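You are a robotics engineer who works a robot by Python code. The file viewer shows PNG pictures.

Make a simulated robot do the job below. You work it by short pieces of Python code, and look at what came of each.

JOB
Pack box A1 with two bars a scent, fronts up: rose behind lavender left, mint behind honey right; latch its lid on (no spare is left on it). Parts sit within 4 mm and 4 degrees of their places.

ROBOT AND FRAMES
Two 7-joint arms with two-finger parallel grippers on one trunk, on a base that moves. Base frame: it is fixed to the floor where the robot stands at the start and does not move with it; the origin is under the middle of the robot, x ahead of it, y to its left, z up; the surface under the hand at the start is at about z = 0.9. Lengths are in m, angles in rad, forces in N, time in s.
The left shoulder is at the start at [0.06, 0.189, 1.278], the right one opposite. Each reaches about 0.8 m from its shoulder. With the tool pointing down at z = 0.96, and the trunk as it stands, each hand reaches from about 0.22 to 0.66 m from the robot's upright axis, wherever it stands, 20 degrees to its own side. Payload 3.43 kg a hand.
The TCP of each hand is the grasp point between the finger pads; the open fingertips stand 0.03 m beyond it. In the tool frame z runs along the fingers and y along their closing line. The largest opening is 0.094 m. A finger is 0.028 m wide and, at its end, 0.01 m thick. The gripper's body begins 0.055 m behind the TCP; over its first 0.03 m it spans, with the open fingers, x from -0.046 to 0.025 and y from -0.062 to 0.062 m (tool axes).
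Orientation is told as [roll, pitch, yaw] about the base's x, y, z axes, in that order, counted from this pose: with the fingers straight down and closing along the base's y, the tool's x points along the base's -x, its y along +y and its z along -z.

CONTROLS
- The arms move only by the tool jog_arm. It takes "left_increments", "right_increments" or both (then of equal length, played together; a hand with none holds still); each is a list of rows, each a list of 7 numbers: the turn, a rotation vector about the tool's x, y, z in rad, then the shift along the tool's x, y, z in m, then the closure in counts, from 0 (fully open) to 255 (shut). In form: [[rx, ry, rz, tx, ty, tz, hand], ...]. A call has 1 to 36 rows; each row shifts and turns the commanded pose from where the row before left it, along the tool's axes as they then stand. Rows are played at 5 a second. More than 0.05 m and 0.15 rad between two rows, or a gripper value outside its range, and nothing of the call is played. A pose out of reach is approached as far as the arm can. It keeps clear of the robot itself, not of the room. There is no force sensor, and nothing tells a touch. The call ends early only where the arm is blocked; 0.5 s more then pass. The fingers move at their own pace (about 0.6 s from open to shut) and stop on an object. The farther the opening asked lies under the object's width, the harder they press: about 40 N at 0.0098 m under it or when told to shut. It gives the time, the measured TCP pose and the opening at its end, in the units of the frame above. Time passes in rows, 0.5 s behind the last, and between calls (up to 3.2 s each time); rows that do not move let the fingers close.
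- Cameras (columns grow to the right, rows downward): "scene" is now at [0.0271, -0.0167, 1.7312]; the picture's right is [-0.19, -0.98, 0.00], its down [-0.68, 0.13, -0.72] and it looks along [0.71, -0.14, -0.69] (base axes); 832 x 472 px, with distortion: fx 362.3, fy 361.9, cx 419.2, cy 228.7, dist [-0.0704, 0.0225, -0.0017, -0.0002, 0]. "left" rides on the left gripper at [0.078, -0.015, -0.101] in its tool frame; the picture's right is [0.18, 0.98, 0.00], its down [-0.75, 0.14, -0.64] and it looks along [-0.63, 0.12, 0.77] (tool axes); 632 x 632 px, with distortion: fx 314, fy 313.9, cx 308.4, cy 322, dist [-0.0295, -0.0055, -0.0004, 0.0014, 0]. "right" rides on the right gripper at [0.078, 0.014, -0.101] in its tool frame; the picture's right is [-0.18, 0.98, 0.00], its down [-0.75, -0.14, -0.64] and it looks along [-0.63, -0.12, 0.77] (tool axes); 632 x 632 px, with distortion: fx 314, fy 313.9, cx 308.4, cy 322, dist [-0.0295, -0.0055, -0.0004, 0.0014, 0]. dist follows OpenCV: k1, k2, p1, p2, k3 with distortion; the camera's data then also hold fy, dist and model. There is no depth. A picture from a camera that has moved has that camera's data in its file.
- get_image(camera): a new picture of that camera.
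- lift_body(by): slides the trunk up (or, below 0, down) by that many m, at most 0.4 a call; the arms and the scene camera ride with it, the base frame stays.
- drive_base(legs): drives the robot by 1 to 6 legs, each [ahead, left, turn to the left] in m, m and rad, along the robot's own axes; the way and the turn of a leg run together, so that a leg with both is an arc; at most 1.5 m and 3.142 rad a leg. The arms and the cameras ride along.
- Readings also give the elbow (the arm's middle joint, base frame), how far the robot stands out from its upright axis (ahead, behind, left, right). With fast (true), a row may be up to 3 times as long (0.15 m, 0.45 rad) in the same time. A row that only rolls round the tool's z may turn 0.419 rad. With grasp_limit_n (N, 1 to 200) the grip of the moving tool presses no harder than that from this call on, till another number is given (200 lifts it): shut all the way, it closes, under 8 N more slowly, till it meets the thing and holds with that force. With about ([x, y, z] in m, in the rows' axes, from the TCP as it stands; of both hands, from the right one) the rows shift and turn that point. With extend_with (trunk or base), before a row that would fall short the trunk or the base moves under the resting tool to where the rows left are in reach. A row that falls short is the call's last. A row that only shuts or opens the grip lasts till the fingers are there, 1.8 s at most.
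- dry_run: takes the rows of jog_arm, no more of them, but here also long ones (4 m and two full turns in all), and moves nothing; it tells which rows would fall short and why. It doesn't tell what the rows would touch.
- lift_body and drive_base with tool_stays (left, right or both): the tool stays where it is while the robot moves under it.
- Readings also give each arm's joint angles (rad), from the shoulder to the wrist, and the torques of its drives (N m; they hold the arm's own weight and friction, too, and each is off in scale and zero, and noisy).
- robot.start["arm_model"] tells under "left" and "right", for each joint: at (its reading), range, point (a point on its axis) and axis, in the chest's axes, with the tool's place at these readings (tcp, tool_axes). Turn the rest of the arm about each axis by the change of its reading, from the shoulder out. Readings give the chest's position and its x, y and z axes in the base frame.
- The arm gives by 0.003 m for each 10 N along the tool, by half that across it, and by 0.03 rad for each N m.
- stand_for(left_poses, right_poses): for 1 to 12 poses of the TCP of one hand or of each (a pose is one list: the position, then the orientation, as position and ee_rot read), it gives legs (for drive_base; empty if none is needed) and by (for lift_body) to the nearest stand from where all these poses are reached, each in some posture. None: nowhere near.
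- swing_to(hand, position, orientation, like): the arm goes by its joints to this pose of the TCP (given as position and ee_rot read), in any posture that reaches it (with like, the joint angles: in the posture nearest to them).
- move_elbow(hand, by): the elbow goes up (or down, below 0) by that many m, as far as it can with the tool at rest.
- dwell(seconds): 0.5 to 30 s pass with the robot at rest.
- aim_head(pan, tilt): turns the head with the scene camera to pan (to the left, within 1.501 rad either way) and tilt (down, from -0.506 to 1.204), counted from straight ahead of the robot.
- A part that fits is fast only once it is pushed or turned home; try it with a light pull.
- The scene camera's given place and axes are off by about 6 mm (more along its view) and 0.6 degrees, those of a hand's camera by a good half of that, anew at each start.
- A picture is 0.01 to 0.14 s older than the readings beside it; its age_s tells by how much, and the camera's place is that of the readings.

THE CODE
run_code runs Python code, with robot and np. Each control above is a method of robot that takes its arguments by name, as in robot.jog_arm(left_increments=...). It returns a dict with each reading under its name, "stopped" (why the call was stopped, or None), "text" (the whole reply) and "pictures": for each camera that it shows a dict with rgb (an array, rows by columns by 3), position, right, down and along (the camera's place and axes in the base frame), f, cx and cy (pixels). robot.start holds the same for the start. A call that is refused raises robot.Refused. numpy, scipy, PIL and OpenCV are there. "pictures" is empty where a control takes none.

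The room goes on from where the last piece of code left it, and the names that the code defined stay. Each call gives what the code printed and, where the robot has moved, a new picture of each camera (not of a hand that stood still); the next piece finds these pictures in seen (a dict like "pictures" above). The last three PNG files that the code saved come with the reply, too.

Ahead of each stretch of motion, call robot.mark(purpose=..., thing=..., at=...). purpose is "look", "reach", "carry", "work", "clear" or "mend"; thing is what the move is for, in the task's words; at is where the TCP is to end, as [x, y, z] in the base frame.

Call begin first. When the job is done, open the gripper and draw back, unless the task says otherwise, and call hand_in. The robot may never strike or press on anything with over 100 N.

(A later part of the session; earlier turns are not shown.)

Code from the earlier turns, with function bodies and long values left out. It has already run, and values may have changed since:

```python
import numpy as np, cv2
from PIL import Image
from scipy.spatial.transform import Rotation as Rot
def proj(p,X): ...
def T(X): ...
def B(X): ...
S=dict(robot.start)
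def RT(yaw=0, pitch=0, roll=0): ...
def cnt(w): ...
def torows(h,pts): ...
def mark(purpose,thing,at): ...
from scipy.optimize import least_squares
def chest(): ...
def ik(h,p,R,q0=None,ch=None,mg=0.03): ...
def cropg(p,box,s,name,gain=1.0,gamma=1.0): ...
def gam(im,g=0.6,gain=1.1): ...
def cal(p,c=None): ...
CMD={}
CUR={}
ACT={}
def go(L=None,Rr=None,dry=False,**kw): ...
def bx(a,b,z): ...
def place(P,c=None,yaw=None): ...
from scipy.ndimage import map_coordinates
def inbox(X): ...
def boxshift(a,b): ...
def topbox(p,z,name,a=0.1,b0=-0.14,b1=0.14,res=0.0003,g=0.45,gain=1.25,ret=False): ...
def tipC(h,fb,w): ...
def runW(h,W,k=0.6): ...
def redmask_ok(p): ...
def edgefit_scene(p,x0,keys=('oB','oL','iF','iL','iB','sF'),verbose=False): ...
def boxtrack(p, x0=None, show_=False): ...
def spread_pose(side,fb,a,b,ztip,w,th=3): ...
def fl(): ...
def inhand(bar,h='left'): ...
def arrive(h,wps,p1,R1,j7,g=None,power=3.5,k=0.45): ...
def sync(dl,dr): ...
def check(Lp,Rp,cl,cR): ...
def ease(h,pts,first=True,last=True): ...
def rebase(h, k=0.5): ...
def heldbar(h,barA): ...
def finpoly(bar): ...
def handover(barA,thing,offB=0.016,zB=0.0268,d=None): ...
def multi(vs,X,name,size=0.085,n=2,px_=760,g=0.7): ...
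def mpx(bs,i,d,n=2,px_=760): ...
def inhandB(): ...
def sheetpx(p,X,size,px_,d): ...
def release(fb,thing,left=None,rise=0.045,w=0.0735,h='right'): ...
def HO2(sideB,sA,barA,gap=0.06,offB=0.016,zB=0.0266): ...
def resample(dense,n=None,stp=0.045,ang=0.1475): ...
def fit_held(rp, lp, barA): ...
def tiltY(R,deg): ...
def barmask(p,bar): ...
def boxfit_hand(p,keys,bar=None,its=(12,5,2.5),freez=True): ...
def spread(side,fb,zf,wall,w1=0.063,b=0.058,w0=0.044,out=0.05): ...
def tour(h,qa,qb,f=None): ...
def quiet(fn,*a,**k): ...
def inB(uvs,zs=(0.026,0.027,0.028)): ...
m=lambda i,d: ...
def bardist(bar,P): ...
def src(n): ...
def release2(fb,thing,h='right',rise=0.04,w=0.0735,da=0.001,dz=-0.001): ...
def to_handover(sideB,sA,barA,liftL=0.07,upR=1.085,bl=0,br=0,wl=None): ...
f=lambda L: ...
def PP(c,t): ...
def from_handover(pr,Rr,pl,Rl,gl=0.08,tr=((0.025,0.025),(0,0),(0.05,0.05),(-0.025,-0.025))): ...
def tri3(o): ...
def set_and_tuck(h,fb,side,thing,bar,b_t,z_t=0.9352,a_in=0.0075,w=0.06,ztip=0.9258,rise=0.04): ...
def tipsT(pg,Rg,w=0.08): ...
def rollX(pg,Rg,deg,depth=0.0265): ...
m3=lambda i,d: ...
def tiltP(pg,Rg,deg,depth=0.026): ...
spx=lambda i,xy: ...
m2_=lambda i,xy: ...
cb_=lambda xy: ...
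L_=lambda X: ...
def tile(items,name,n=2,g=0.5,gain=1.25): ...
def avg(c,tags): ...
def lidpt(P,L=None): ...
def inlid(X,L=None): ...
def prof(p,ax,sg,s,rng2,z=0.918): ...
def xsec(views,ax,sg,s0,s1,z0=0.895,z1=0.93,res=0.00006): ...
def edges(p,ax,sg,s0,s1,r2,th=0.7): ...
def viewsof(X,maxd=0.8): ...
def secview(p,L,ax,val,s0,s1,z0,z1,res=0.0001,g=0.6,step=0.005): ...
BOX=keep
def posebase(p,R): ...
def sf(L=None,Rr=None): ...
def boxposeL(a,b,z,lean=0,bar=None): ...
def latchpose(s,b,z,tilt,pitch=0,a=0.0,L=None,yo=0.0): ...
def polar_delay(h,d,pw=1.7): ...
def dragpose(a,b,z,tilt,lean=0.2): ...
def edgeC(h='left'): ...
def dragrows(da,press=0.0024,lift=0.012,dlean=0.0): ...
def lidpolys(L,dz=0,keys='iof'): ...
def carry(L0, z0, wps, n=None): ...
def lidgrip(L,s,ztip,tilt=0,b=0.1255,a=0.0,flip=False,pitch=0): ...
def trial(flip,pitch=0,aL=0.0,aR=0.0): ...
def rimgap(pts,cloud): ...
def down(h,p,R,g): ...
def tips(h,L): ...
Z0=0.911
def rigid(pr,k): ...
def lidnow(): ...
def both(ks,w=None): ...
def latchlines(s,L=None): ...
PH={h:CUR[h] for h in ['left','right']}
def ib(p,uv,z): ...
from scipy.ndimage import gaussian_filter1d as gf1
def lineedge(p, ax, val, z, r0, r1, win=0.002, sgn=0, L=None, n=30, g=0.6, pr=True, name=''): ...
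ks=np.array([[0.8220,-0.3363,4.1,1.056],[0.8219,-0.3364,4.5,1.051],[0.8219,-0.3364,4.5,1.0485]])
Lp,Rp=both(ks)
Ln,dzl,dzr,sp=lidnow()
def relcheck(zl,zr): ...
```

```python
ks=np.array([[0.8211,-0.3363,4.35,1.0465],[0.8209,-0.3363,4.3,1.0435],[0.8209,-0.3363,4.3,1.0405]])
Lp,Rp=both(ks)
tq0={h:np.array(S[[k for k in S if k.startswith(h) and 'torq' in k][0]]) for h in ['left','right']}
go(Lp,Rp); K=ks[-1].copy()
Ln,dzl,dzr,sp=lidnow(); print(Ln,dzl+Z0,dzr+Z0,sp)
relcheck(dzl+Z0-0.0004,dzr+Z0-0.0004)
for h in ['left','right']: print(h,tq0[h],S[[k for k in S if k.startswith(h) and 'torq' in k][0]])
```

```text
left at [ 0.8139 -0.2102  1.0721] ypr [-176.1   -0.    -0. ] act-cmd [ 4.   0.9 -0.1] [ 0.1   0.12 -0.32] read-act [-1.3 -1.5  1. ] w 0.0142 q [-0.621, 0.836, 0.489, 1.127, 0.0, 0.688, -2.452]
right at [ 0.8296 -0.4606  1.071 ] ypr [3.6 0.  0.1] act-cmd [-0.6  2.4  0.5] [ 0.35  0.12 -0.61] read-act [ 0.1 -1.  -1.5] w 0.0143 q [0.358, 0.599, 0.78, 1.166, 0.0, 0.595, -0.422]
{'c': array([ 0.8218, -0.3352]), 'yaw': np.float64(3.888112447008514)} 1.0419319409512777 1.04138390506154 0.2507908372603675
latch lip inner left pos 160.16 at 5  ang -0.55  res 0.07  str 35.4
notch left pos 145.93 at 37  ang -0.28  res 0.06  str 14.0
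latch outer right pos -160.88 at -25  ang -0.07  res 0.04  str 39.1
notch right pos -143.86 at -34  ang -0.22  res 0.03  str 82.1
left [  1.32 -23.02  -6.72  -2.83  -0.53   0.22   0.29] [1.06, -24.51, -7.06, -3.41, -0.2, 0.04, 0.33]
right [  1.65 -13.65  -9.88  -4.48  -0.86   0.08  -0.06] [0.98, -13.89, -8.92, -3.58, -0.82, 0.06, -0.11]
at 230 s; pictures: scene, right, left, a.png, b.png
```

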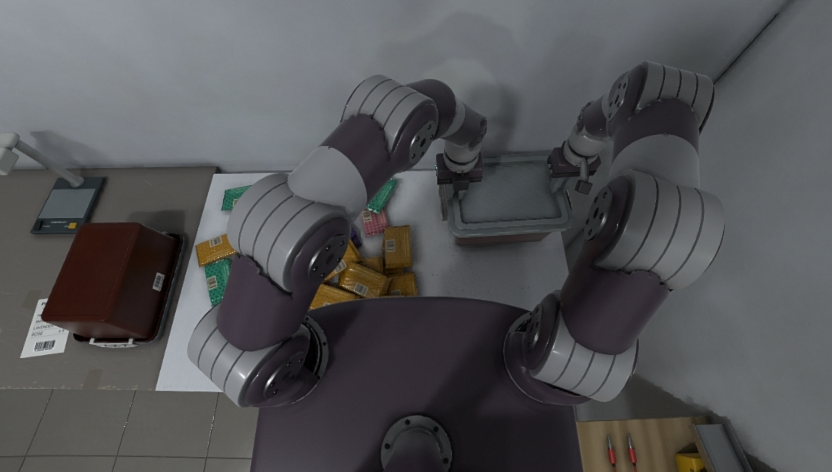

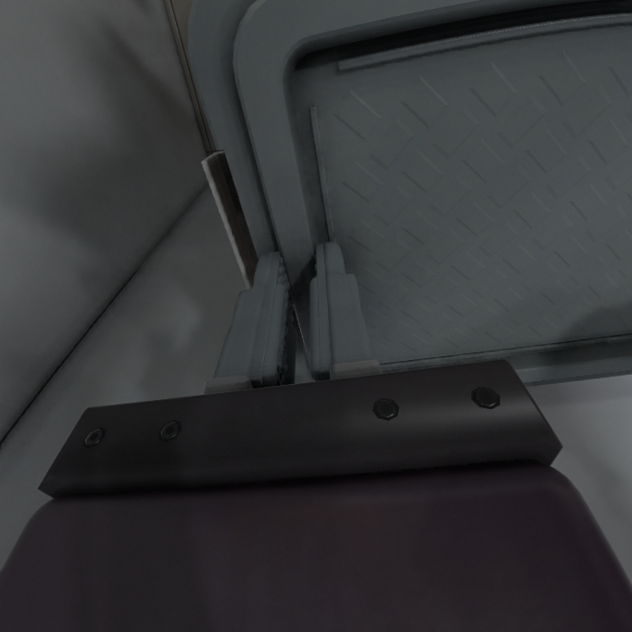

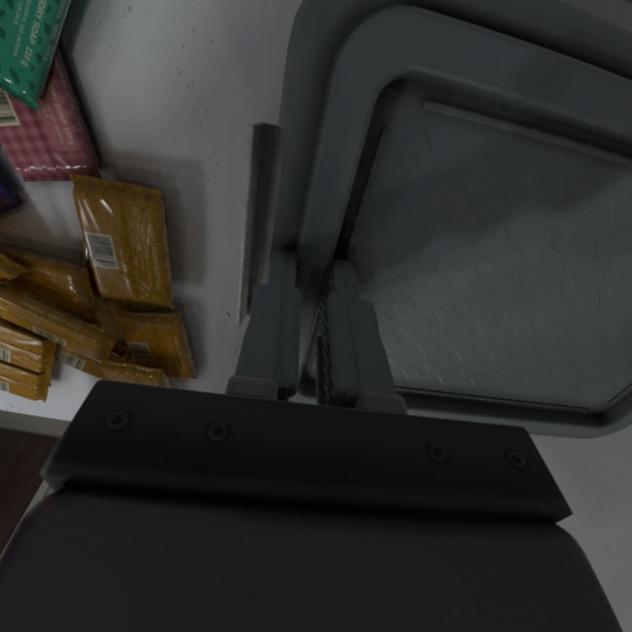

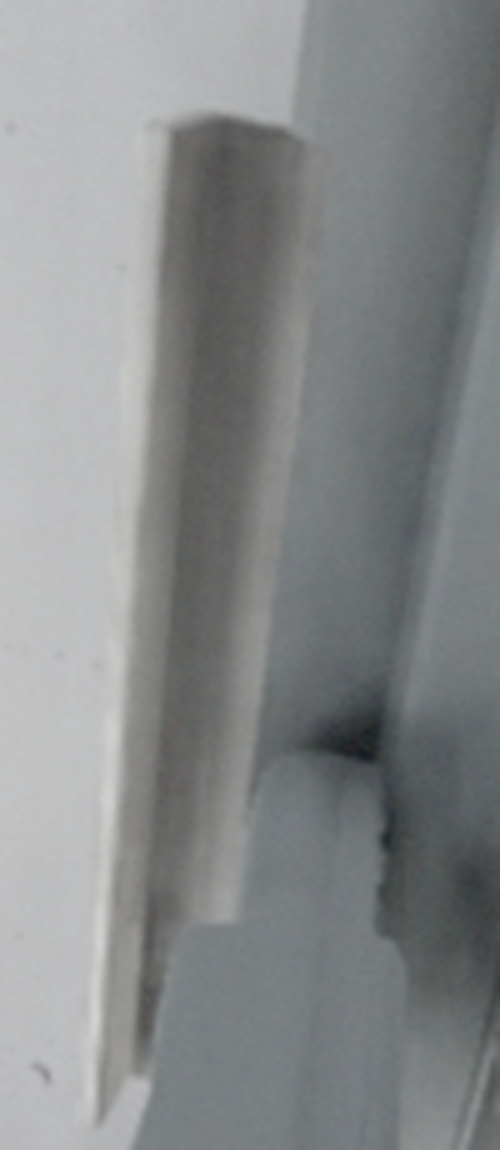

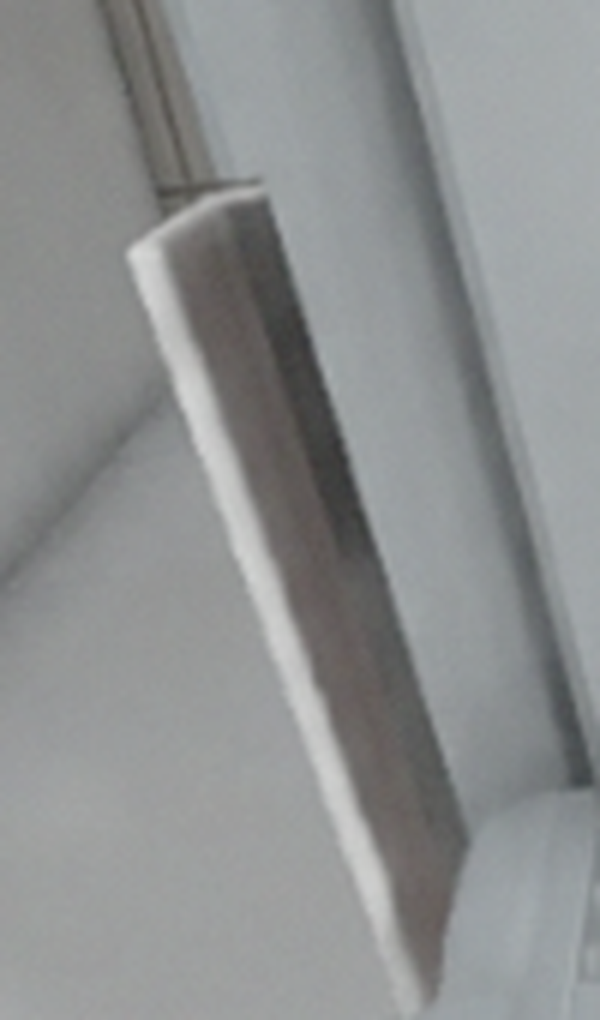

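```python
PB={h:CUR[h] for h in ['left','right']}
ks=np.array([[0.8209,-0.3365,4.3,1.038],[0.8209,-0.3365,4.3,1.035],[0.8209,-0.3365,4.3,1.0325]])
Lp,Rp=both(ks)
mark('work','lid of box A1',Rp[-1][0])
go(Lp,Rp); K=ks[-1].copy()
Ln,dzl,dzr,sp=lidnow(); print(Ln,dzl+Z0,dzr+Z0,sp)
relcheck(dzl+Z0-0.0004,dzr+Z0-0.0004)
for h in ['left','right']: print(h,tq0[h],S[[k for k in S if k.startswith(h) and 'torq' in k][0]])
```

```text
left at [ 0.8125 -0.2104  1.0684] ypr [-176.    -0.2    0.2] act-cmd [2.6 1.  4.2] [-0.18  0.3  -0.26] read-act [-0.5 -2.1  0.8] w 0.0142 q [-0.621, 0.857, 0.483, 1.11, 0.007, 0.688, -2.457]
right at [ 0.8298 -0.4612  1.0684] ypr [ 3.8 -0.1 -0.4] act-cmd [-0.3  2.   5.9] [-0.12 -0.02 -0.45] read-act [-1.1  0.5  1.2] w 0.0144 q [0.356, 0.616, 0.775, 1.152, -0.009, 0.595, -0.417]
{'c': array([ 0.8213, -0.3357]), 'yaw': np.float64(4.287908122513232)} 1.0382645128528756 1.0387538751774952 0.251493906165431
latch lip inner left pos 160.21 at 5  ang -0.52  res 0.07  str 36.9
notch left pos 145.97 at 37  ang 0.04  res 0.08  str 16.2
latch outer right pos -161.16 at -25  ang -0.07  res 0.04  str 43.2
notch right pos -144.92 at -34  ang 0.01  res 0.03  str 74.9
left [  1.32 -23.02  -6.72  -2.83  -0.53   0.22   0.29] [1.45, -17.85, -5.01, -2.0, -0.32, -0.07, 0.07]
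right [  1.65 -13.65  -9.88  -4.48  -0.86   0.08  -0.06] [2.82, -7.79, -4.87, -1.47, -0.85, 0.09, -0.19]
at 231 s; pictures: scene, left, a.png, b.png
```

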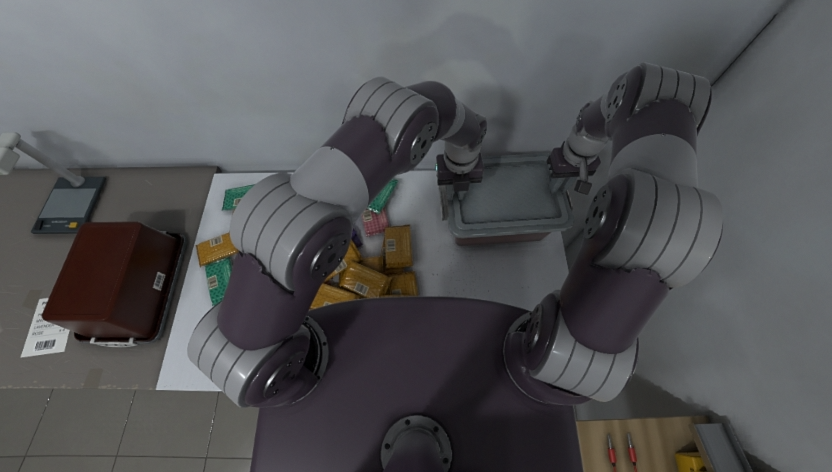

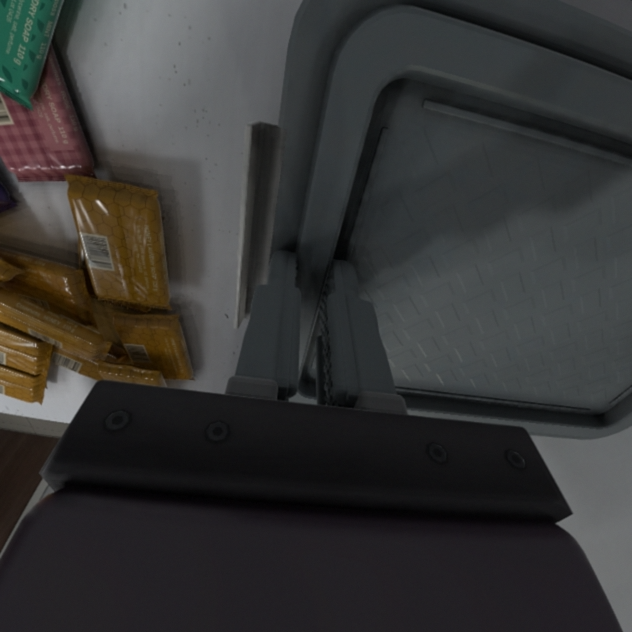

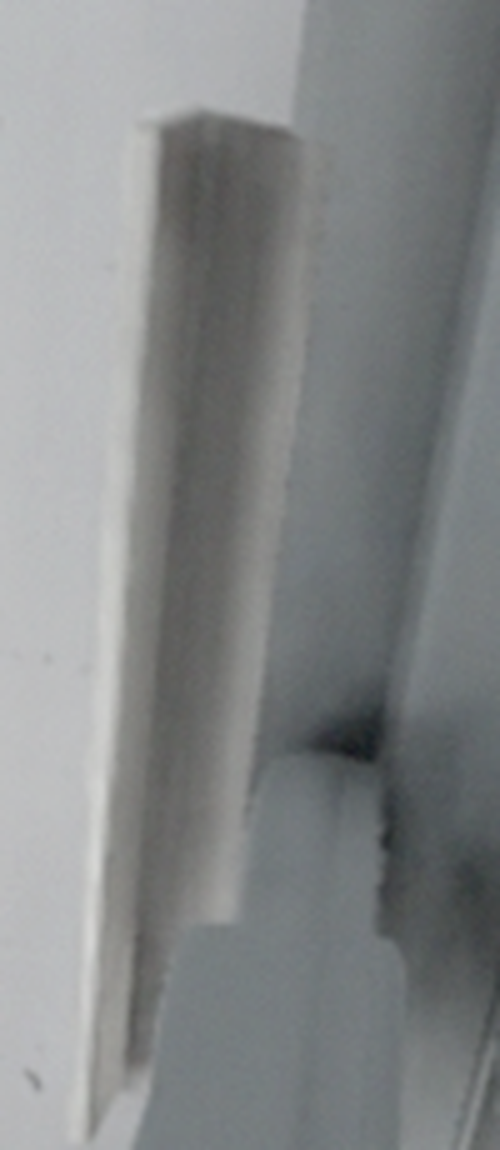

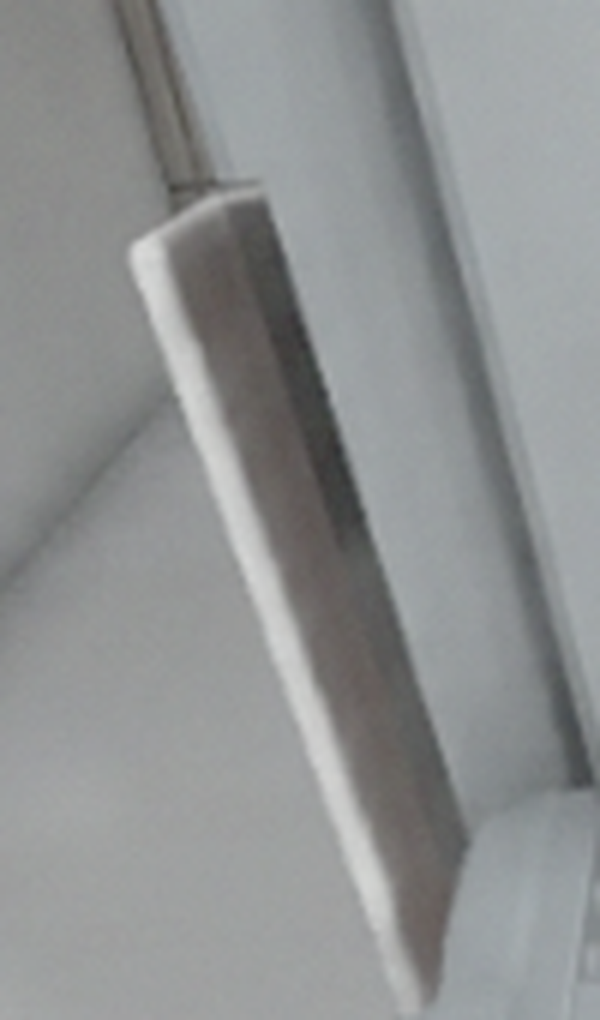

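```python
am=robot.start['arm_model']
for h in ['left','right']:
    J=am[h]; print(h, J if not isinstance(J,dict) else {k:(v if k!='joints' else [(j['range'],j['axis']) for j in v]) for k,v in J.items()})
print(chest())
PS={h:CUR[h] for h in ['left','right']}
```

```text
left {'at': [-0.10629, 0.41609, 0.36984, 1.7949, -0.00017, 0.56043, 0.10629], 'range': [[-2.25147, 2.25147], [-0.31416, 2.70526], [-0.45379, 1.65806], [0.03491, 2.56563], [-2.86234, 2.86234], [-2.00713, 0.95993], [-3.00197, 3.00197]], 'point': [[0.0586, 0.1889, -0.0995], [0.0584, 0.1889, 0.0005], [0.1221, 0.1821, 0.1458], [0.258, 0.1676, 0.2336], [0.333, 0.1596, 0.1788], [0.4305, 0.1492, 0.0232], [0.4306, 0.1492, -0.0468]], 'axis': [[-0.0012, 0.0001, 1.0], [0.1061, 0.9944, 0.0001], [0.1061, 0.9944, 0.0001], [0.1061, 0.9944, 0.0001], [-0.5298, 0.0564, 0.8463], [0.1061, 0.9944, 0.0001], [-0.0015, 0.0, 1.0]], 'slides': [False, False, False, False, False, False, False], 'tcp': [0.4308, 0.1492, -0.1818], 'tool_axes': [[-1.0, 0.0, -0.0015], [0.0, 1.0, 0.0], [0.0015, 0.0, -1.0]]}
right {'at': [-0.11432, -0.00716, 0.27489, 2.29371, 0.0, 0.58015, 0.11414], 'range': [[-2.25147, 2.25147], [-0.31416, 2.70526], [-0.45379, 1.65806], [0.03491, 2.56563], [-2.86234, 2.86234], [-2.00713, 0.95993], [-3.00197, 3.00197]], 'point': [[0.0586, -0.1888, -0.0995], [0.0584, -0.1888, 0.0005], [0.0571, -0.1889, 0.1592], [0.1319, -0.1803, 0.3033], [0.2079, -0.1716, 0.25], [0.3082, -0.1601, 0.0963], [0.3083, -0.1601, 0.0263]], 'axis': [[0.0012, -0.0001, -1.0], [-0.114, 0.9935, -0.0002], [-0.114, 0.9935, -0.0002], [-0.114, 0.9935, -0.0002], [0.5457, 0.0625, -0.8357], [-0.1141, 0.9935, -0.0002], [0.0014, -0.0001, -1.0]], 'slides': [False, False, False, False, False, False, False], 'tcp': [0.3085, -0.1601, -0.1087], 'tool_axes': [[-1.0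, -0.0001, -0.0014], [-0.0001, 1.0, -0.0001], [0.0014, -0.0001, -1.0]]}
(array([ 0.3609, -0.1194,  1.3541]), array([[ 1.    , -0.0004,  0.0003],
       [ 0.0004,  1.    , -0.0004],
       [-0.0003,  0.0004,  1.    ]]))
at 231 s; pictures: none, as the robot has not moved
```

```python
BOX['yaw']=3.7
def Rlat(s,tilt,pitch,yaw): return Rot.from_euler('z',BOX['yaw'],degrees=True).as_matrix()@Rot.from_euler('x',-s*tilt,degrees=True).as_matrix()@Rot.from_euler('y',-pitch,degrees=True).as_matrix()@RT(yaw)
def Plat(s,b,z,R,a=0.0): return bx(a,s*b,z)-R[:,2]*0.03
print(bx(0,0.15,1.0), Rlat(1,30,0,0)[:,2], Rlat(-1,30,15,0)[:,2])
for h,s,yaws in(('left',1,(180,210,270,360)),('right',-1,(0,45,90))):
    for yaw in yaws:
        for tilt,pitch in((20,0),(30,0),(30,10),(30,20),(40,0),(40,20)):
            R=Rlat(s,tilt,pitch,yaw); o=[]
            q0=np.array(S[h+'_joint angles']); q0[6]+=np.radians(yaw-(180 if h=='left' else 0))*(1 if h=='left' else -1)
            for b,z in((0.155,0.997),(0.152,1.035)):
                q,e,er=ik(h,Plat(s,b,z,R),R,q0); o.append((np.round(q,2).tolist(),round(e*1e3,1),round(er,1)))
            print(h,yaw,tilt,pitch,o[0],o[1][1:],o[1][0][4:])
```

```text
[ 0.8124 -0.1865  1.    ] [ 0.0323 -0.499  -0.866 ] [ 0.2271  0.4987 -0.8365]
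left 180 20 0 ([-0.42, 0.58, 1.62, 0.06, 0.45, 0.76, -2.97], np.float64(0.2), np.float64(0.2)) (np.float64(0.1), np.float64(0.1)) [0.46, 0.75, -2.97]
left 180 30 0 ([-0.4, 0.58, 1.63, 0.06, 0.53, 0.75, -2.97], np.float64(9.4), np.float64(8.4)) (np.float64(11.6), np.float64(6.9)) [0.53, 0.85, -2.97]
left 180 30 10 ([-0.46, 0.44, 1.63, 0.34, 0.54, 0.46, -2.97], np.float64(12.2), np.float64(9.2)) (np.float64(10.4), np.float64(8.2)) [0.55, 0.47, -2.97]
left 180 30 20 ([-0.45, 0.74, 0.74, 1.53, -0.53, -0.5, -1.99], np.float64(0.0), np.float64(0.0)) (np.float64(0.0), np.float64(0.0)) [-0.56, -0.46, -1.94]
left 180 40 0 ([-0.39, 0.59, 1.63, 0.06, 0.61, 0.75, -2.97], np.float64(18.4), np.float64(16.6)) (np.float64(20.1), np.float64(14.8)) [0.62, 0.85, -2.97]
left 180 40 20 ([-0.36, 0.79, 0.77, 1.52, -0.67, -0.71, -1.9], np.float64(0.0), np.float64(0.0)) (np.float64(20.8), np.float64(16.6)) [0.67, 0.2, -2.97]
left 210 20 0 ([-0.42, 0.66, 1.0, 0.92, 0.7, 0.49, -2.75], np.float64(0.0), np.float64(0.0)) (np.float64(0.0), np.float64(0.0)) [0.67, 0.51, -2.71]
left 210 30 0 ([-0.34, 0.57, 1.39, 0.55, 0.91, 0.62, -2.97], np.float64(0.0), np.float64(0.0)) (np.float64(0.0), np.float64(0.0)) [0.92, 0.62, -2.97]
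left 210 30 10 ([-0.39, 0.41, 1.63, 0.46, 0.98, 0.44, -2.97], np.float64(2.8), np.float64(1.8)) (np.float64(0.7), np.float64(0.5)) [0.98, 0.45, -2.97]
left 210 30 20 ([-0.45, 0.74, 0.74, 1.53, -0.53, -0.5, -1.46], np.float64(0.0), np.float64(0.0)) (np.float64(0.0), np.float64(0.0)) [-0.56, -0.46, -1.42]
left 210 40 0 ([-0.27, 0.66, 1.63, 0.08, 0.95, 0.82, -2.97], np.float64(5.3), np.float64(2.5)) (np.float64(3.8), np.float64(2.1)) [0.96, 0.81, -2.97]
left 210 40 20 ([-0.36, 0.79, 0.77, 1.52, -0.67, -0.71, -1.37], np.float64(0.0), np.float64(0.0)) (np.float64(17.3), np.float64(11.6)) [1.11, 0.36, -2.97]
left 270 20 0 ([-0.42, 0.66, 1.0, 0.92, 0.7, 0.49, -1.71], np.float64(0.0), np.float64(0.0)) (np.float64(0.0), np.float64(0.0)) [0.67, 0.51, -1.66]
left 270 30 0 ([-0.34, 0.6, 1.26, 0.71, 0.98, 0.59, -2.01], np.float64(0.0), np.float64(0.0)) (np.float64(0.0), np.float64(0.0)) [0.95, 0.6, -1.97]
left 270 30 10 ([-0.38, 0.4, 1.63, 0.51, 1.11, 0.43, -2.07], np.float64(0.1), np.float64(0.1)) (np.float64(0.1), np.float64(0.0)) [1.01, 0.45, -1.96]
left 270 30 20 ([-0.45, 0.74, 0.74, 1.53, -0.53, -0.5, -0.42], np.float64(0.0), np.float64(0.0)) (np.float64(0.0), np.float64(0.0)) [-0.56, -0.46, -0.37]
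left 270 40 0 ([-0.26, 0.62, 1.37, 0.6, 1.21, 0.71, -2.26], np.float64(0.0), np.float64(0.0)) (np.float64(0.0), np.float64(0.0)) [1.18, 0.72, -2.22]
left 270 40 20 ([-0.36, 0.79, 0.77, 1.52, -0.67, -0.71, -0.33], np.float64(0.0), np.float64(0.0)) (np.float64(0.1), np.float64(0.1)) [2.02, 0.47, -2.93]
left 360 20 0 ([-0.42, 0.66, 1.0, 0.92, 0.7, 0.49, -0.14], np.float64(0.0), np.float64(0.0)) (np.float64(0.0), np.float64(0.0)) [0.67, 0.51, -0.09]
left 360 30 0 ([-0.34, 0.6, 1.26, 0.71, 0.98, 0.59, -0.44], np.float64(0.0), np.float64(0.0)) (np.float64(0.0), np.float64(0.0)) [0.95, 0.6, -0.4]
left 360 30 10 ([-0.38, 0.4, 1.63, 0.51, 1.11, 0.43, -0.5], np.float64(0.1), np.float64(0.1)) (np.float64(0.1), np.float64(0.0)) [1.01, 0.45, -0.39]
left 360 30 20 ([-0.45, 0.74, 0.74, 1.53, -0.53, -0.5, 1.15], np.float64(0.0), np.float64(0.0)) (np.float64(0.0), np.float64(0.0)) [-0.56, -0.46, 1.2]
left 360 40 0 ([-0.26, 0.62, 1.37, 0.6, 1.21, 0.71, -0.69], np.float64(0.0), np.float64(0.0)) (np.float64(0.0), np.float64(0.0)) [1.18, 0.72, -0.65]
left 360 40 20 ([-0.36, 0.79, 0.77, 1.52, -0.67, -0.71, 1.24], np.float64(0.0), np.float64(0.0)) (np.float64(0.0), np.float64(0.0)) [-0.7, -0.68, 1.28]
right 0 20 0 ([0.56, 1.03, 0.53, 0.9, 0.35, 0.93, -0.87], np.float64(0.0), np.float64(0.0)) (np.float64(0.0), np.float64(0.0)) [0.35, 0.93, -0.87]
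right 0 30 0 ([0.62, 1.39, -0.2, 1.36, 0.49, 0.93, -1.03], np.float64(6.4), np.float64(4.0)) (np.float64(7.4), np.float64(4.7)) [0.49, 0.93, -1.02]
right 0 30 10 ([0.67, 1.13, 0.34, 1.08, 0.64, 0.93, -1.17], np.float64(0.1), np.float64(0.0)) (np.float64(0.1), np.float64(0.1)) [0.64, 0.93, -1.16]
right 0 30 20 ([0.72, 0.88, 0.88, 0.79, 0.82, 0.9, -1.32], np.float64(0.0), np.float64(0.0)) (np.float64(0.0), np.float64(0.0)) [0.81, 0.92, -1.29]
right 0 40 0 ([0.65, 1.41, -0.21, 1.4, 0.6, 0.93, -1.14], np.float64(16.9), np.float64(11.0)) (np.float64(17.7), np.float64(11.6)) [0.61, 0.93, -1.13]
right 0 40 20 ([0.76, 1.42, -0.19, 1.48, 0.94, 0.93, -1.45], np.float64(3.2), np.float64(2.6)) (np.float64(3.7), np.float64(3.0)) [0.93, 0.93, -1.44]
right 45 20 0 ([0.56, 1.03, 0.53, 0.9, 0.35, 0.93, -1.66], np.float64(0.0), np.float64(0.0)) (np.float64(0.0), np.float64(0.0)) [0.35, 0.93, -1.65]
right 45 30 0 ([0.62, 1.39, -0.2, 1.36, 0.49, 0.93, -1.82], np.float64(6.4), np.float64(4.0)) (np.float64(7.4), np.float64(4.7)) [0.49, 0.93, -1.81]
right 45 30 10 ([0.67, 1.13, 0.34, 1.08, 0.64, 0.93, -1.95], np.float64(0.1), np.float64(0.0)) (np.float64(0.1), np.float64(0.1)) [0.64, 0.93, -1.95]
right 45 30 20 ([0.72, 0.88, 0.88, 0.79, 0.82, 0.9, -2.1], np.float64(0.0), np.float64(0.0)) (np.float64(0.0), np.float64(0.0)) [0.81, 0.92, -2.07]
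right 45 40 0 ([0.65, 1.41, -0.21, 1.4, 0.6, 0.93, -1.92], np.float64(16.9), np.float64(11.0)) (np.float64(17.7), np.float64(11.6)) [0.61, 0.93, -1.91]
right 45 40 20 ([0.76, 1.42, -0.19, 1.48, 0.94, 0.93, -2.24], np.float64(3.2), np.float64(2.6)) (np.float64(3.7), np.float64(3.0)) [0.93, 0.93, -2.22]
right 90 20 0 ([0.56, 1.03, 0.53, 0.9, 0.35, 0.93, -2.44], np.float64(0.0), np.float64(0.0)) (np.float64(0.0), np.float64(0.0)) [0.35, 0.93, -2.44]
right 90 30 0 ([0.62, 1.39, -0.2, 1.36, 0.49, 0.93, -2.6], np.float64(6.4), np.float64(4.0)) (np.float64(7.4), np.float64(4.7)) [0.49, 0.93, -2.59]
right 90 30 10 ([0.67, 1.13, 0.34, 1.08, 0.64, 0.93, -2.74], np.float64(0.1), np.float64(0.0)) (np.float64(0.1), np.float64(0.1)) [0.64, 0.93, -2.74]
right 90 30 20 ([0.72, 0.88, 0.88, 0.79, 0.82, 0.9, -2.89], np.float64(0.0), np.float64(0.0)) (np.float64(0.0), np.float64(0.0)) [0.81, 0.92, -2.86]
right 90 40 0 ([0.65, 1.41, -0.21, 1.4, 0.6, 0.93, -2.71], np.float64(16.9), np.float64(11.0)) (np.float64(17.7), np.float64(11.6)) [0.61, 0.93, -2.7]
right 90 40 20 ([0.75, 1.4, -0.16, 1.45, 0.91, 0.93, -2.97], np.float64(2.3), np.float64(3.2)) (np.float64(3.0), np.float64(3.3)) [0.91, 0.93, -2.97]
at 231 s; pictures: none, as the robot has not moved
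```

```python
SG={'left':1,'right':-1}
def padpose(h,b,z,tilt,pitch,a=0.003,w=0.094):
    s=SG[h]; R=Rlat(s,tilt,pitch,180 if h=='left' else 0)
    return bx(a,s*b,z)-R@[0,-w/2,0.03],R
def padtip(h,pr=None,w=None):
    p,R=pr or ACT[h]; w=S[h+'_gripper_width'] if w is None else w
    return inbox(p+R@[0,-w/2,0.03])[0]*[1,SG[h],1]
for h in SG: print(h,padtip(h),padtip(h,CMD[h]))
def relplan(h,keys):
    p,R=CMD[h]; up=np.array([0,0,1.])
    o=[(p+up*0.0045,R,cnt(0.03)),(p+up*0.005,R,cnt(0.05)),(p+up*0.011,R,0)]
    return o+[padpose(h,*k)+(0,) for k in keys]
kR=[(0.175,1.050,4,3),(0.177,1.047,11,7.5),(0.177,1.038,17.5,12),(0.176,1.026,24,16),(0.173,1.012,29,19),(0.166,1.003,31,20),(0.162,1.001,31,20)]
kL=[(0.175,1.052,3,6),(0.177,1.052,7,13.5),(0.177,1.048,11,21),(0.177,1.040,17,26),(0.176,1.026,25,25),(0.169,1.008,30,23),(0.162,1.001,31,22)]
Lp=relplan('left',kL); Rp=relplan('right',kR)
for h,P in(('left',Lp),('right',Rp)):
    q=np.array(S[h+'_joint angles'])
    for p,R,g in P:
        q,e,er=ik(h,p,R,q); print(h,np.round(q,2),round(e*1e3,1),round(er,1),np.round(padtip(h,(p,R),0.094),4),np.round(inbox(p+R@[0,0.047,0.03])[0],4))
    print(np.round([Rot.from_rotvec(r[:3]).magnitude() for r in torows(h,P)],3),np.round([np.linalg.norm(r[3:6]) for r in torows(h,P)],3))
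go(Lp,Rp,dry=True)
```

```text
left [-0.0016  0.1332  1.0384] [-0.0041  0.1325  1.0341]
right [-0.0003  0.1326  1.0385] [-0.0001  0.1346  1.0325]
left [-0.62  0.86  0.49  1.11  0.    0.69 -2.45] 0.0 0.0 [-0.0045  0.1724  1.0386] [-0.0037  0.0784  1.0387]
left [-0.62  0.86  0.49  1.11  0.    0.69 -2.45] 0.0 0.0 [-0.0045  0.1724  1.0391] [-0.0037  0.0784  1.0392]
left [-0.62  0.84  0.48  1.12  0.    0.69 -2.45] 0.0 0.0 [-0.0045  0.1724  1.0451] [-0.0037  0.0784  1.0452]
left [-0.62  0.74  0.55  1.21 -0.05  0.53 -2.41] 0.0 0.0 [0.003 0.175 1.052] [0.003  0.0811 1.0569]
left [-0.64  0.61  0.68  1.31 -0.2   0.3  -2.24] 0.0 0.0 [0.003 0.177 1.052] [0.003  0.0837 1.0635]
left [-0.66  0.36  1.12  1.09 -0.55  0.19 -1.87] 0.0 0.0 [0.003 0.177 1.048] [0.003  0.0847 1.0659]
left [-0.65  0.16  1.56  0.8  -0.71  0.13 -1.68] 0.0 0.0 [0.003 0.177 1.04 ] [0.003  0.0871 1.0675]
left [-0.57  0.17  1.55  0.87 -0.74 -0.08 -1.65] 0.0 0.0 [0.003 0.176 1.026] [0.003  0.0908 1.0657]
left [-0.53  0.28  1.48  0.91 -0.81 -0.23 -1.59] 0.0 0.0 [0.003 0.169 1.008] [0.003  0.0876 1.055 ]
left [-0.53  0.33  1.44  0.91 -0.84 -0.25 -1.56] 0.0 0.0 [0.003 0.162 1.001] [0.003  0.0814 1.0494]
[0.    0.    0.    0.116 0.148 0.148 0.136 0.141 0.094 0.025] [0.005 0.001 0.006 0.011 0.006 0.005 0.007 0.01  0.015 0.009]
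right [ 0.36  0.63  0.77  1.14 -0.01  0.6  -0.43] 0.0 0.0 [0.0003 0.1744 1.0372] [-0.0006 -0.0804  1.0368]
right [ 0.36  0.63  0.77  1.14 -0.01  0.6  -0.43] 0.0 0.0 [0.0003 0.1744 1.0377] [-0.0006 -0.0804  1.0373]
right [ 0.36  0.62  0.77  1.15 -0.01  0.61 -0.43] 0.0 0.0 [0.0003 0.1744 1.0437] [-0.0006 -0.0804  1.0433]
right [ 0.41  0.59  0.77  1.15  0.15  0.62 -0.59] 0.0 0.0 [0.003 0.175 1.05 ] [ 0.003  -0.0812  1.0566]
right [ 0.49  0.58  0.81  1.12  0.38  0.66 -0.85] 0.0 0.0 [0.003 0.177 1.047] [ 0.003  -0.0847  1.0649]
right [ 0.56  0.59  0.86  1.07  0.58  0.71 -1.05] 0.0 0.0 [0.003 0.177 1.038] [ 0.003  -0.0874  1.0663]
right [ 0.63  0.65  0.88  1.01  0.73  0.79 -1.2 ] 0.0 0.0 [0.003 0.176 1.026] [ 0.003  -0.0901  1.0642]
right [ 0.67  0.71  0.89  0.96  0.83  0.86 -1.29] 0.0 0.0 [0.003 0.173 1.012] [ 0.003  -0.0908  1.0576]
right [ 0.67  0.74  0.9   0.94  0.87  0.87 -1.33] 0.0 0.0 [0.003 0.166 1.003] [ 0.003  -0.0854  1.0514]
right [ 0.67  0.73  0.91  0.95  0.88  0.86 -1.33] 0.0 0.0 [0.003 0.162 1.001] [ 0.003  -0.0814  1.0494]
[0.    0.    0.    0.091 0.145 0.138 0.133 0.102 0.039 0.   ] [0.004 0.    0.006 0.01  0.007 0.007 0.01  0.012 0.01  0.004]
10 every row is in reach
at 231 s; pictures: scene
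```

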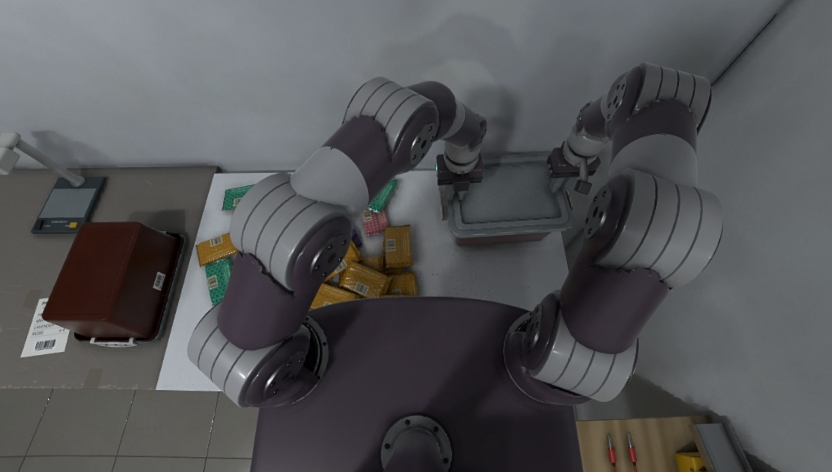

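```python
kR=[(0.175,1.050,4,3),(0.177,1.047,11,7.5),(0.177,1.039,17.5,12),(0.176,1.028,23,15.5),(0.174,1.016,28,18.5),(0.170,1.007,30.3,19.7),(0.166,1.003,31,20)]
kL=[(0.175,1.052,3,6),(0.177,1.052,7,13.5),(0.177,1.048,11,21),(0.177,1.040,17,26),(0.176,1.026,25,25),(0.171,1.010,29.7,23),(0.166,1.003,31,22)]
Lp=relplan('left',kL); Rp=relplan('right',kR)
if go(Lp,Rp,dry=True):
    mark('clear','lid of box A1',Rp[2][0])
    go(Lp[:3],Rp[:3])
    print([S[h+'_gripper_width'] for h in SG])
    if min(S[h+'_gripper_width'] for h in SG)>0.085:
        mark('reach','latches of box A1',Rp[-1][0])
        go(Lp[3:],Rp[3:])
    for h in SG: print(h,padtip(h),padtip(h,CMD[h]))
    for c in ['left','right']: Image.fromarray(cv2.resize(gam(CUR[c]['rgb'],0.55,1.2),None,fx=1.6,fy=1.6,interpolation=cv2.INTER_CUBIC)).save(c+'.png')
```

```text
10 every row is in reach
left at [ 0.8121 -0.211   1.0742] ypr [-175.6   -0.2   -0.3] act-cmd [ 2.2  0.3 -1. ] [0.39 0.29 0.19] read-act [-0.   0.4  0.2] w 0.094 q [-0.625, 0.834, 0.483, 1.126, -0.003, 0.702, -2.435]
right at [ 0.8311 -0.4622  1.0746] ypr [ 4.3  0.1 -0.1] act-cmd [1.  1.  1.1] [0.15 0.2  0.07] read-act [-1.3  0.3  0.6] w 0.094 q [0.358, 0.592, 0.773, 1.169, -0.007, 0.606, -0.428]
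[0.094, 0.094]
left at [ 0.8053 -0.1958  1.0516] ypr [-164.4   18.8   32.5] act-cmd [0.5 1.2 0.5] [0.41 0.04 0.29] read-act [-0.4 -0.5 -0.2] w 0.094 q [-0.525, 0.255, 1.473, 0.937, -0.894, -0.236, -1.499]
right at [ 0.8238 -0.4746  1.0514] ypr [ -7.2 -17.   32.9] act-cmd [-0.1  2.   0. ] [ 0.28 -0.02 -0.15] read-act [-2.2 -0.3 -1.3] w 0.094 q [0.675, 0.702, 0.881, 1.014, 0.89, 0.864, -1.347]
left [0.0034 0.1675 1.0037] [0.003 0.166 1.003]
right [0.003  0.1638 1.0029] [0.003 0.166 1.003]
at 235 s; pictures: scene, right, left, left.png, right.png
```

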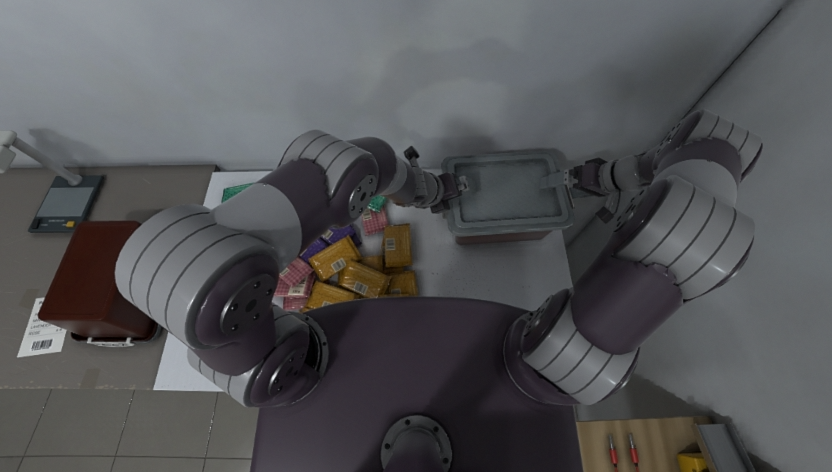

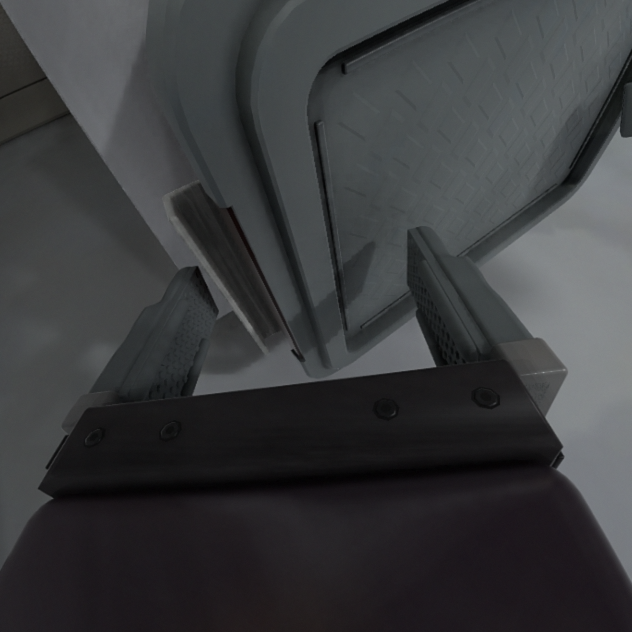

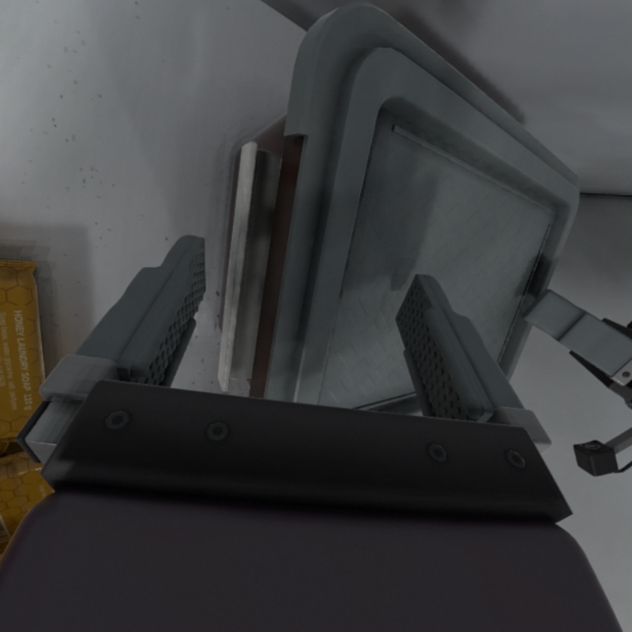

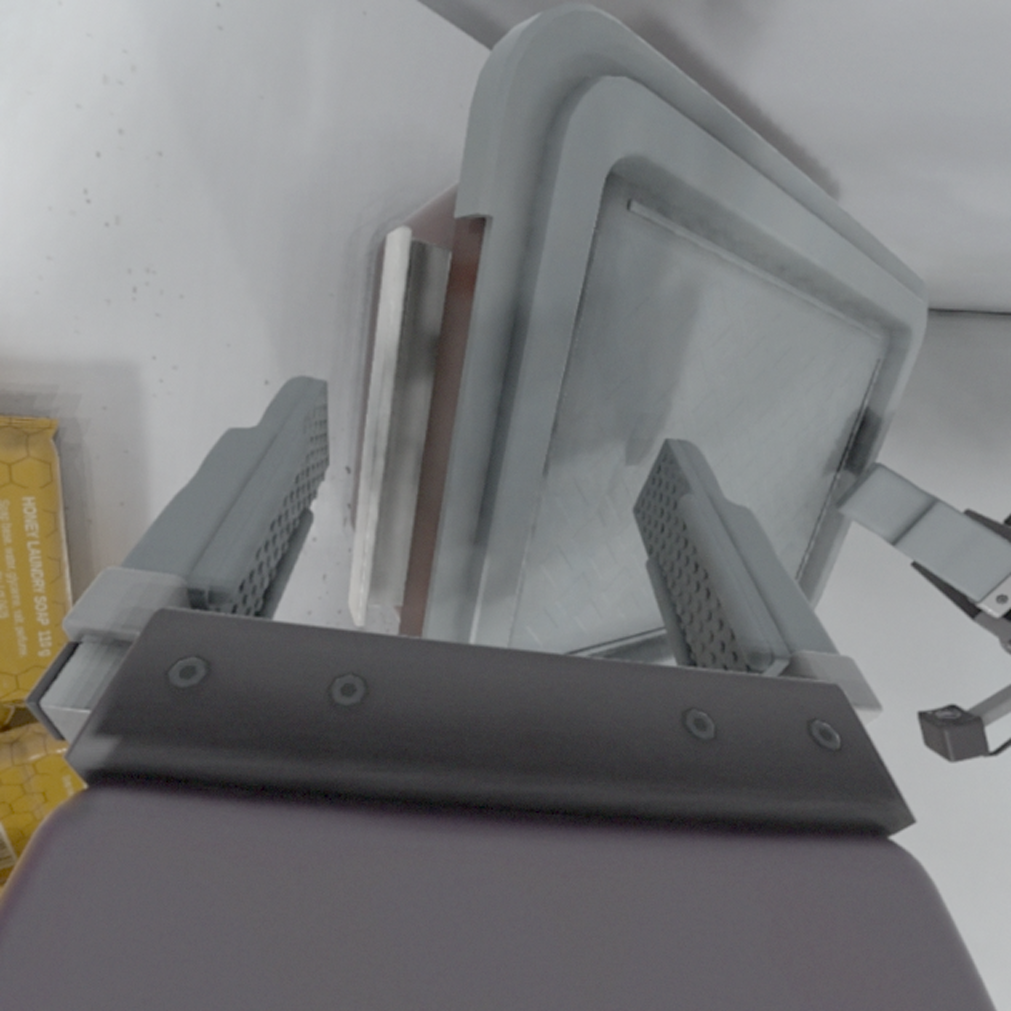

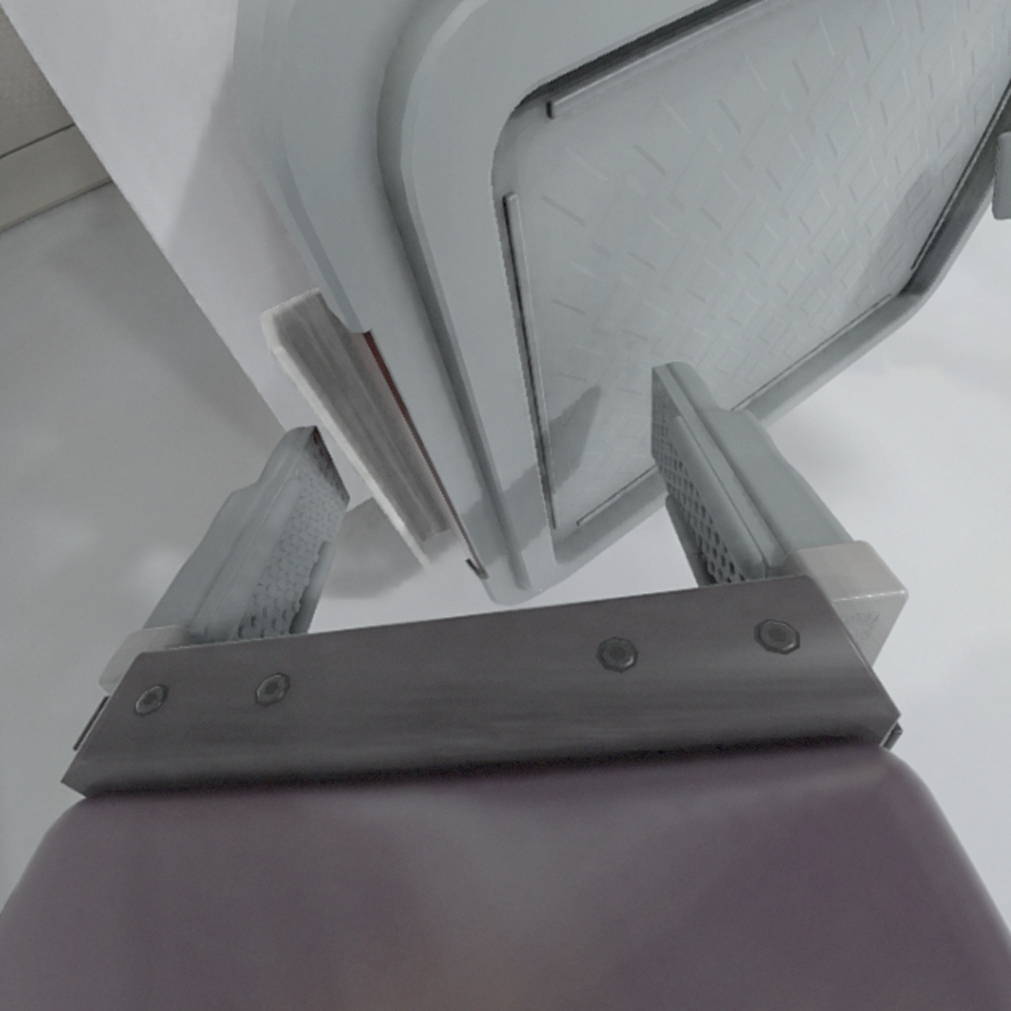

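```python
PL={h:CUR[h] for h in SG}
for h in SG: print(h,inbox(T(cal(CUR[h])['position'])))
a=secview(CUR['right'],BOX,0,-0.0535,-0.125,-0.175,0.995,1.05,res=0.00007,g=0.5)
b=secview(CUR['right'],BOX,0,0.0535,-0.125,-0.175,0.995,1.05,res=0.00007,g=0.5)
Image.fromarray(np.hstack([a,b])).save('a.png')
a=secview(CUR['left'],BOX,0,-0.0535,0.125,0.175,0.995,1.05,res=0.00007,g=0.5)
b=secview(CUR['left'],BOX,0,0.0535,0.125,0.175,0.995,1.05,res=0.00007,g=0.5)
Image.fromarray(np.hstack([a,b])).save('b.png')
cropg(CUR['right'],(140,160,340,390),5,'c.png',1.4,0.5)
```

```text
left [[0.0293 0.2145 1.1457]]
right [[-0.1129 -0.1584  1.1174]]
at 235 s; pictures: a.png, b.png, c.png
```

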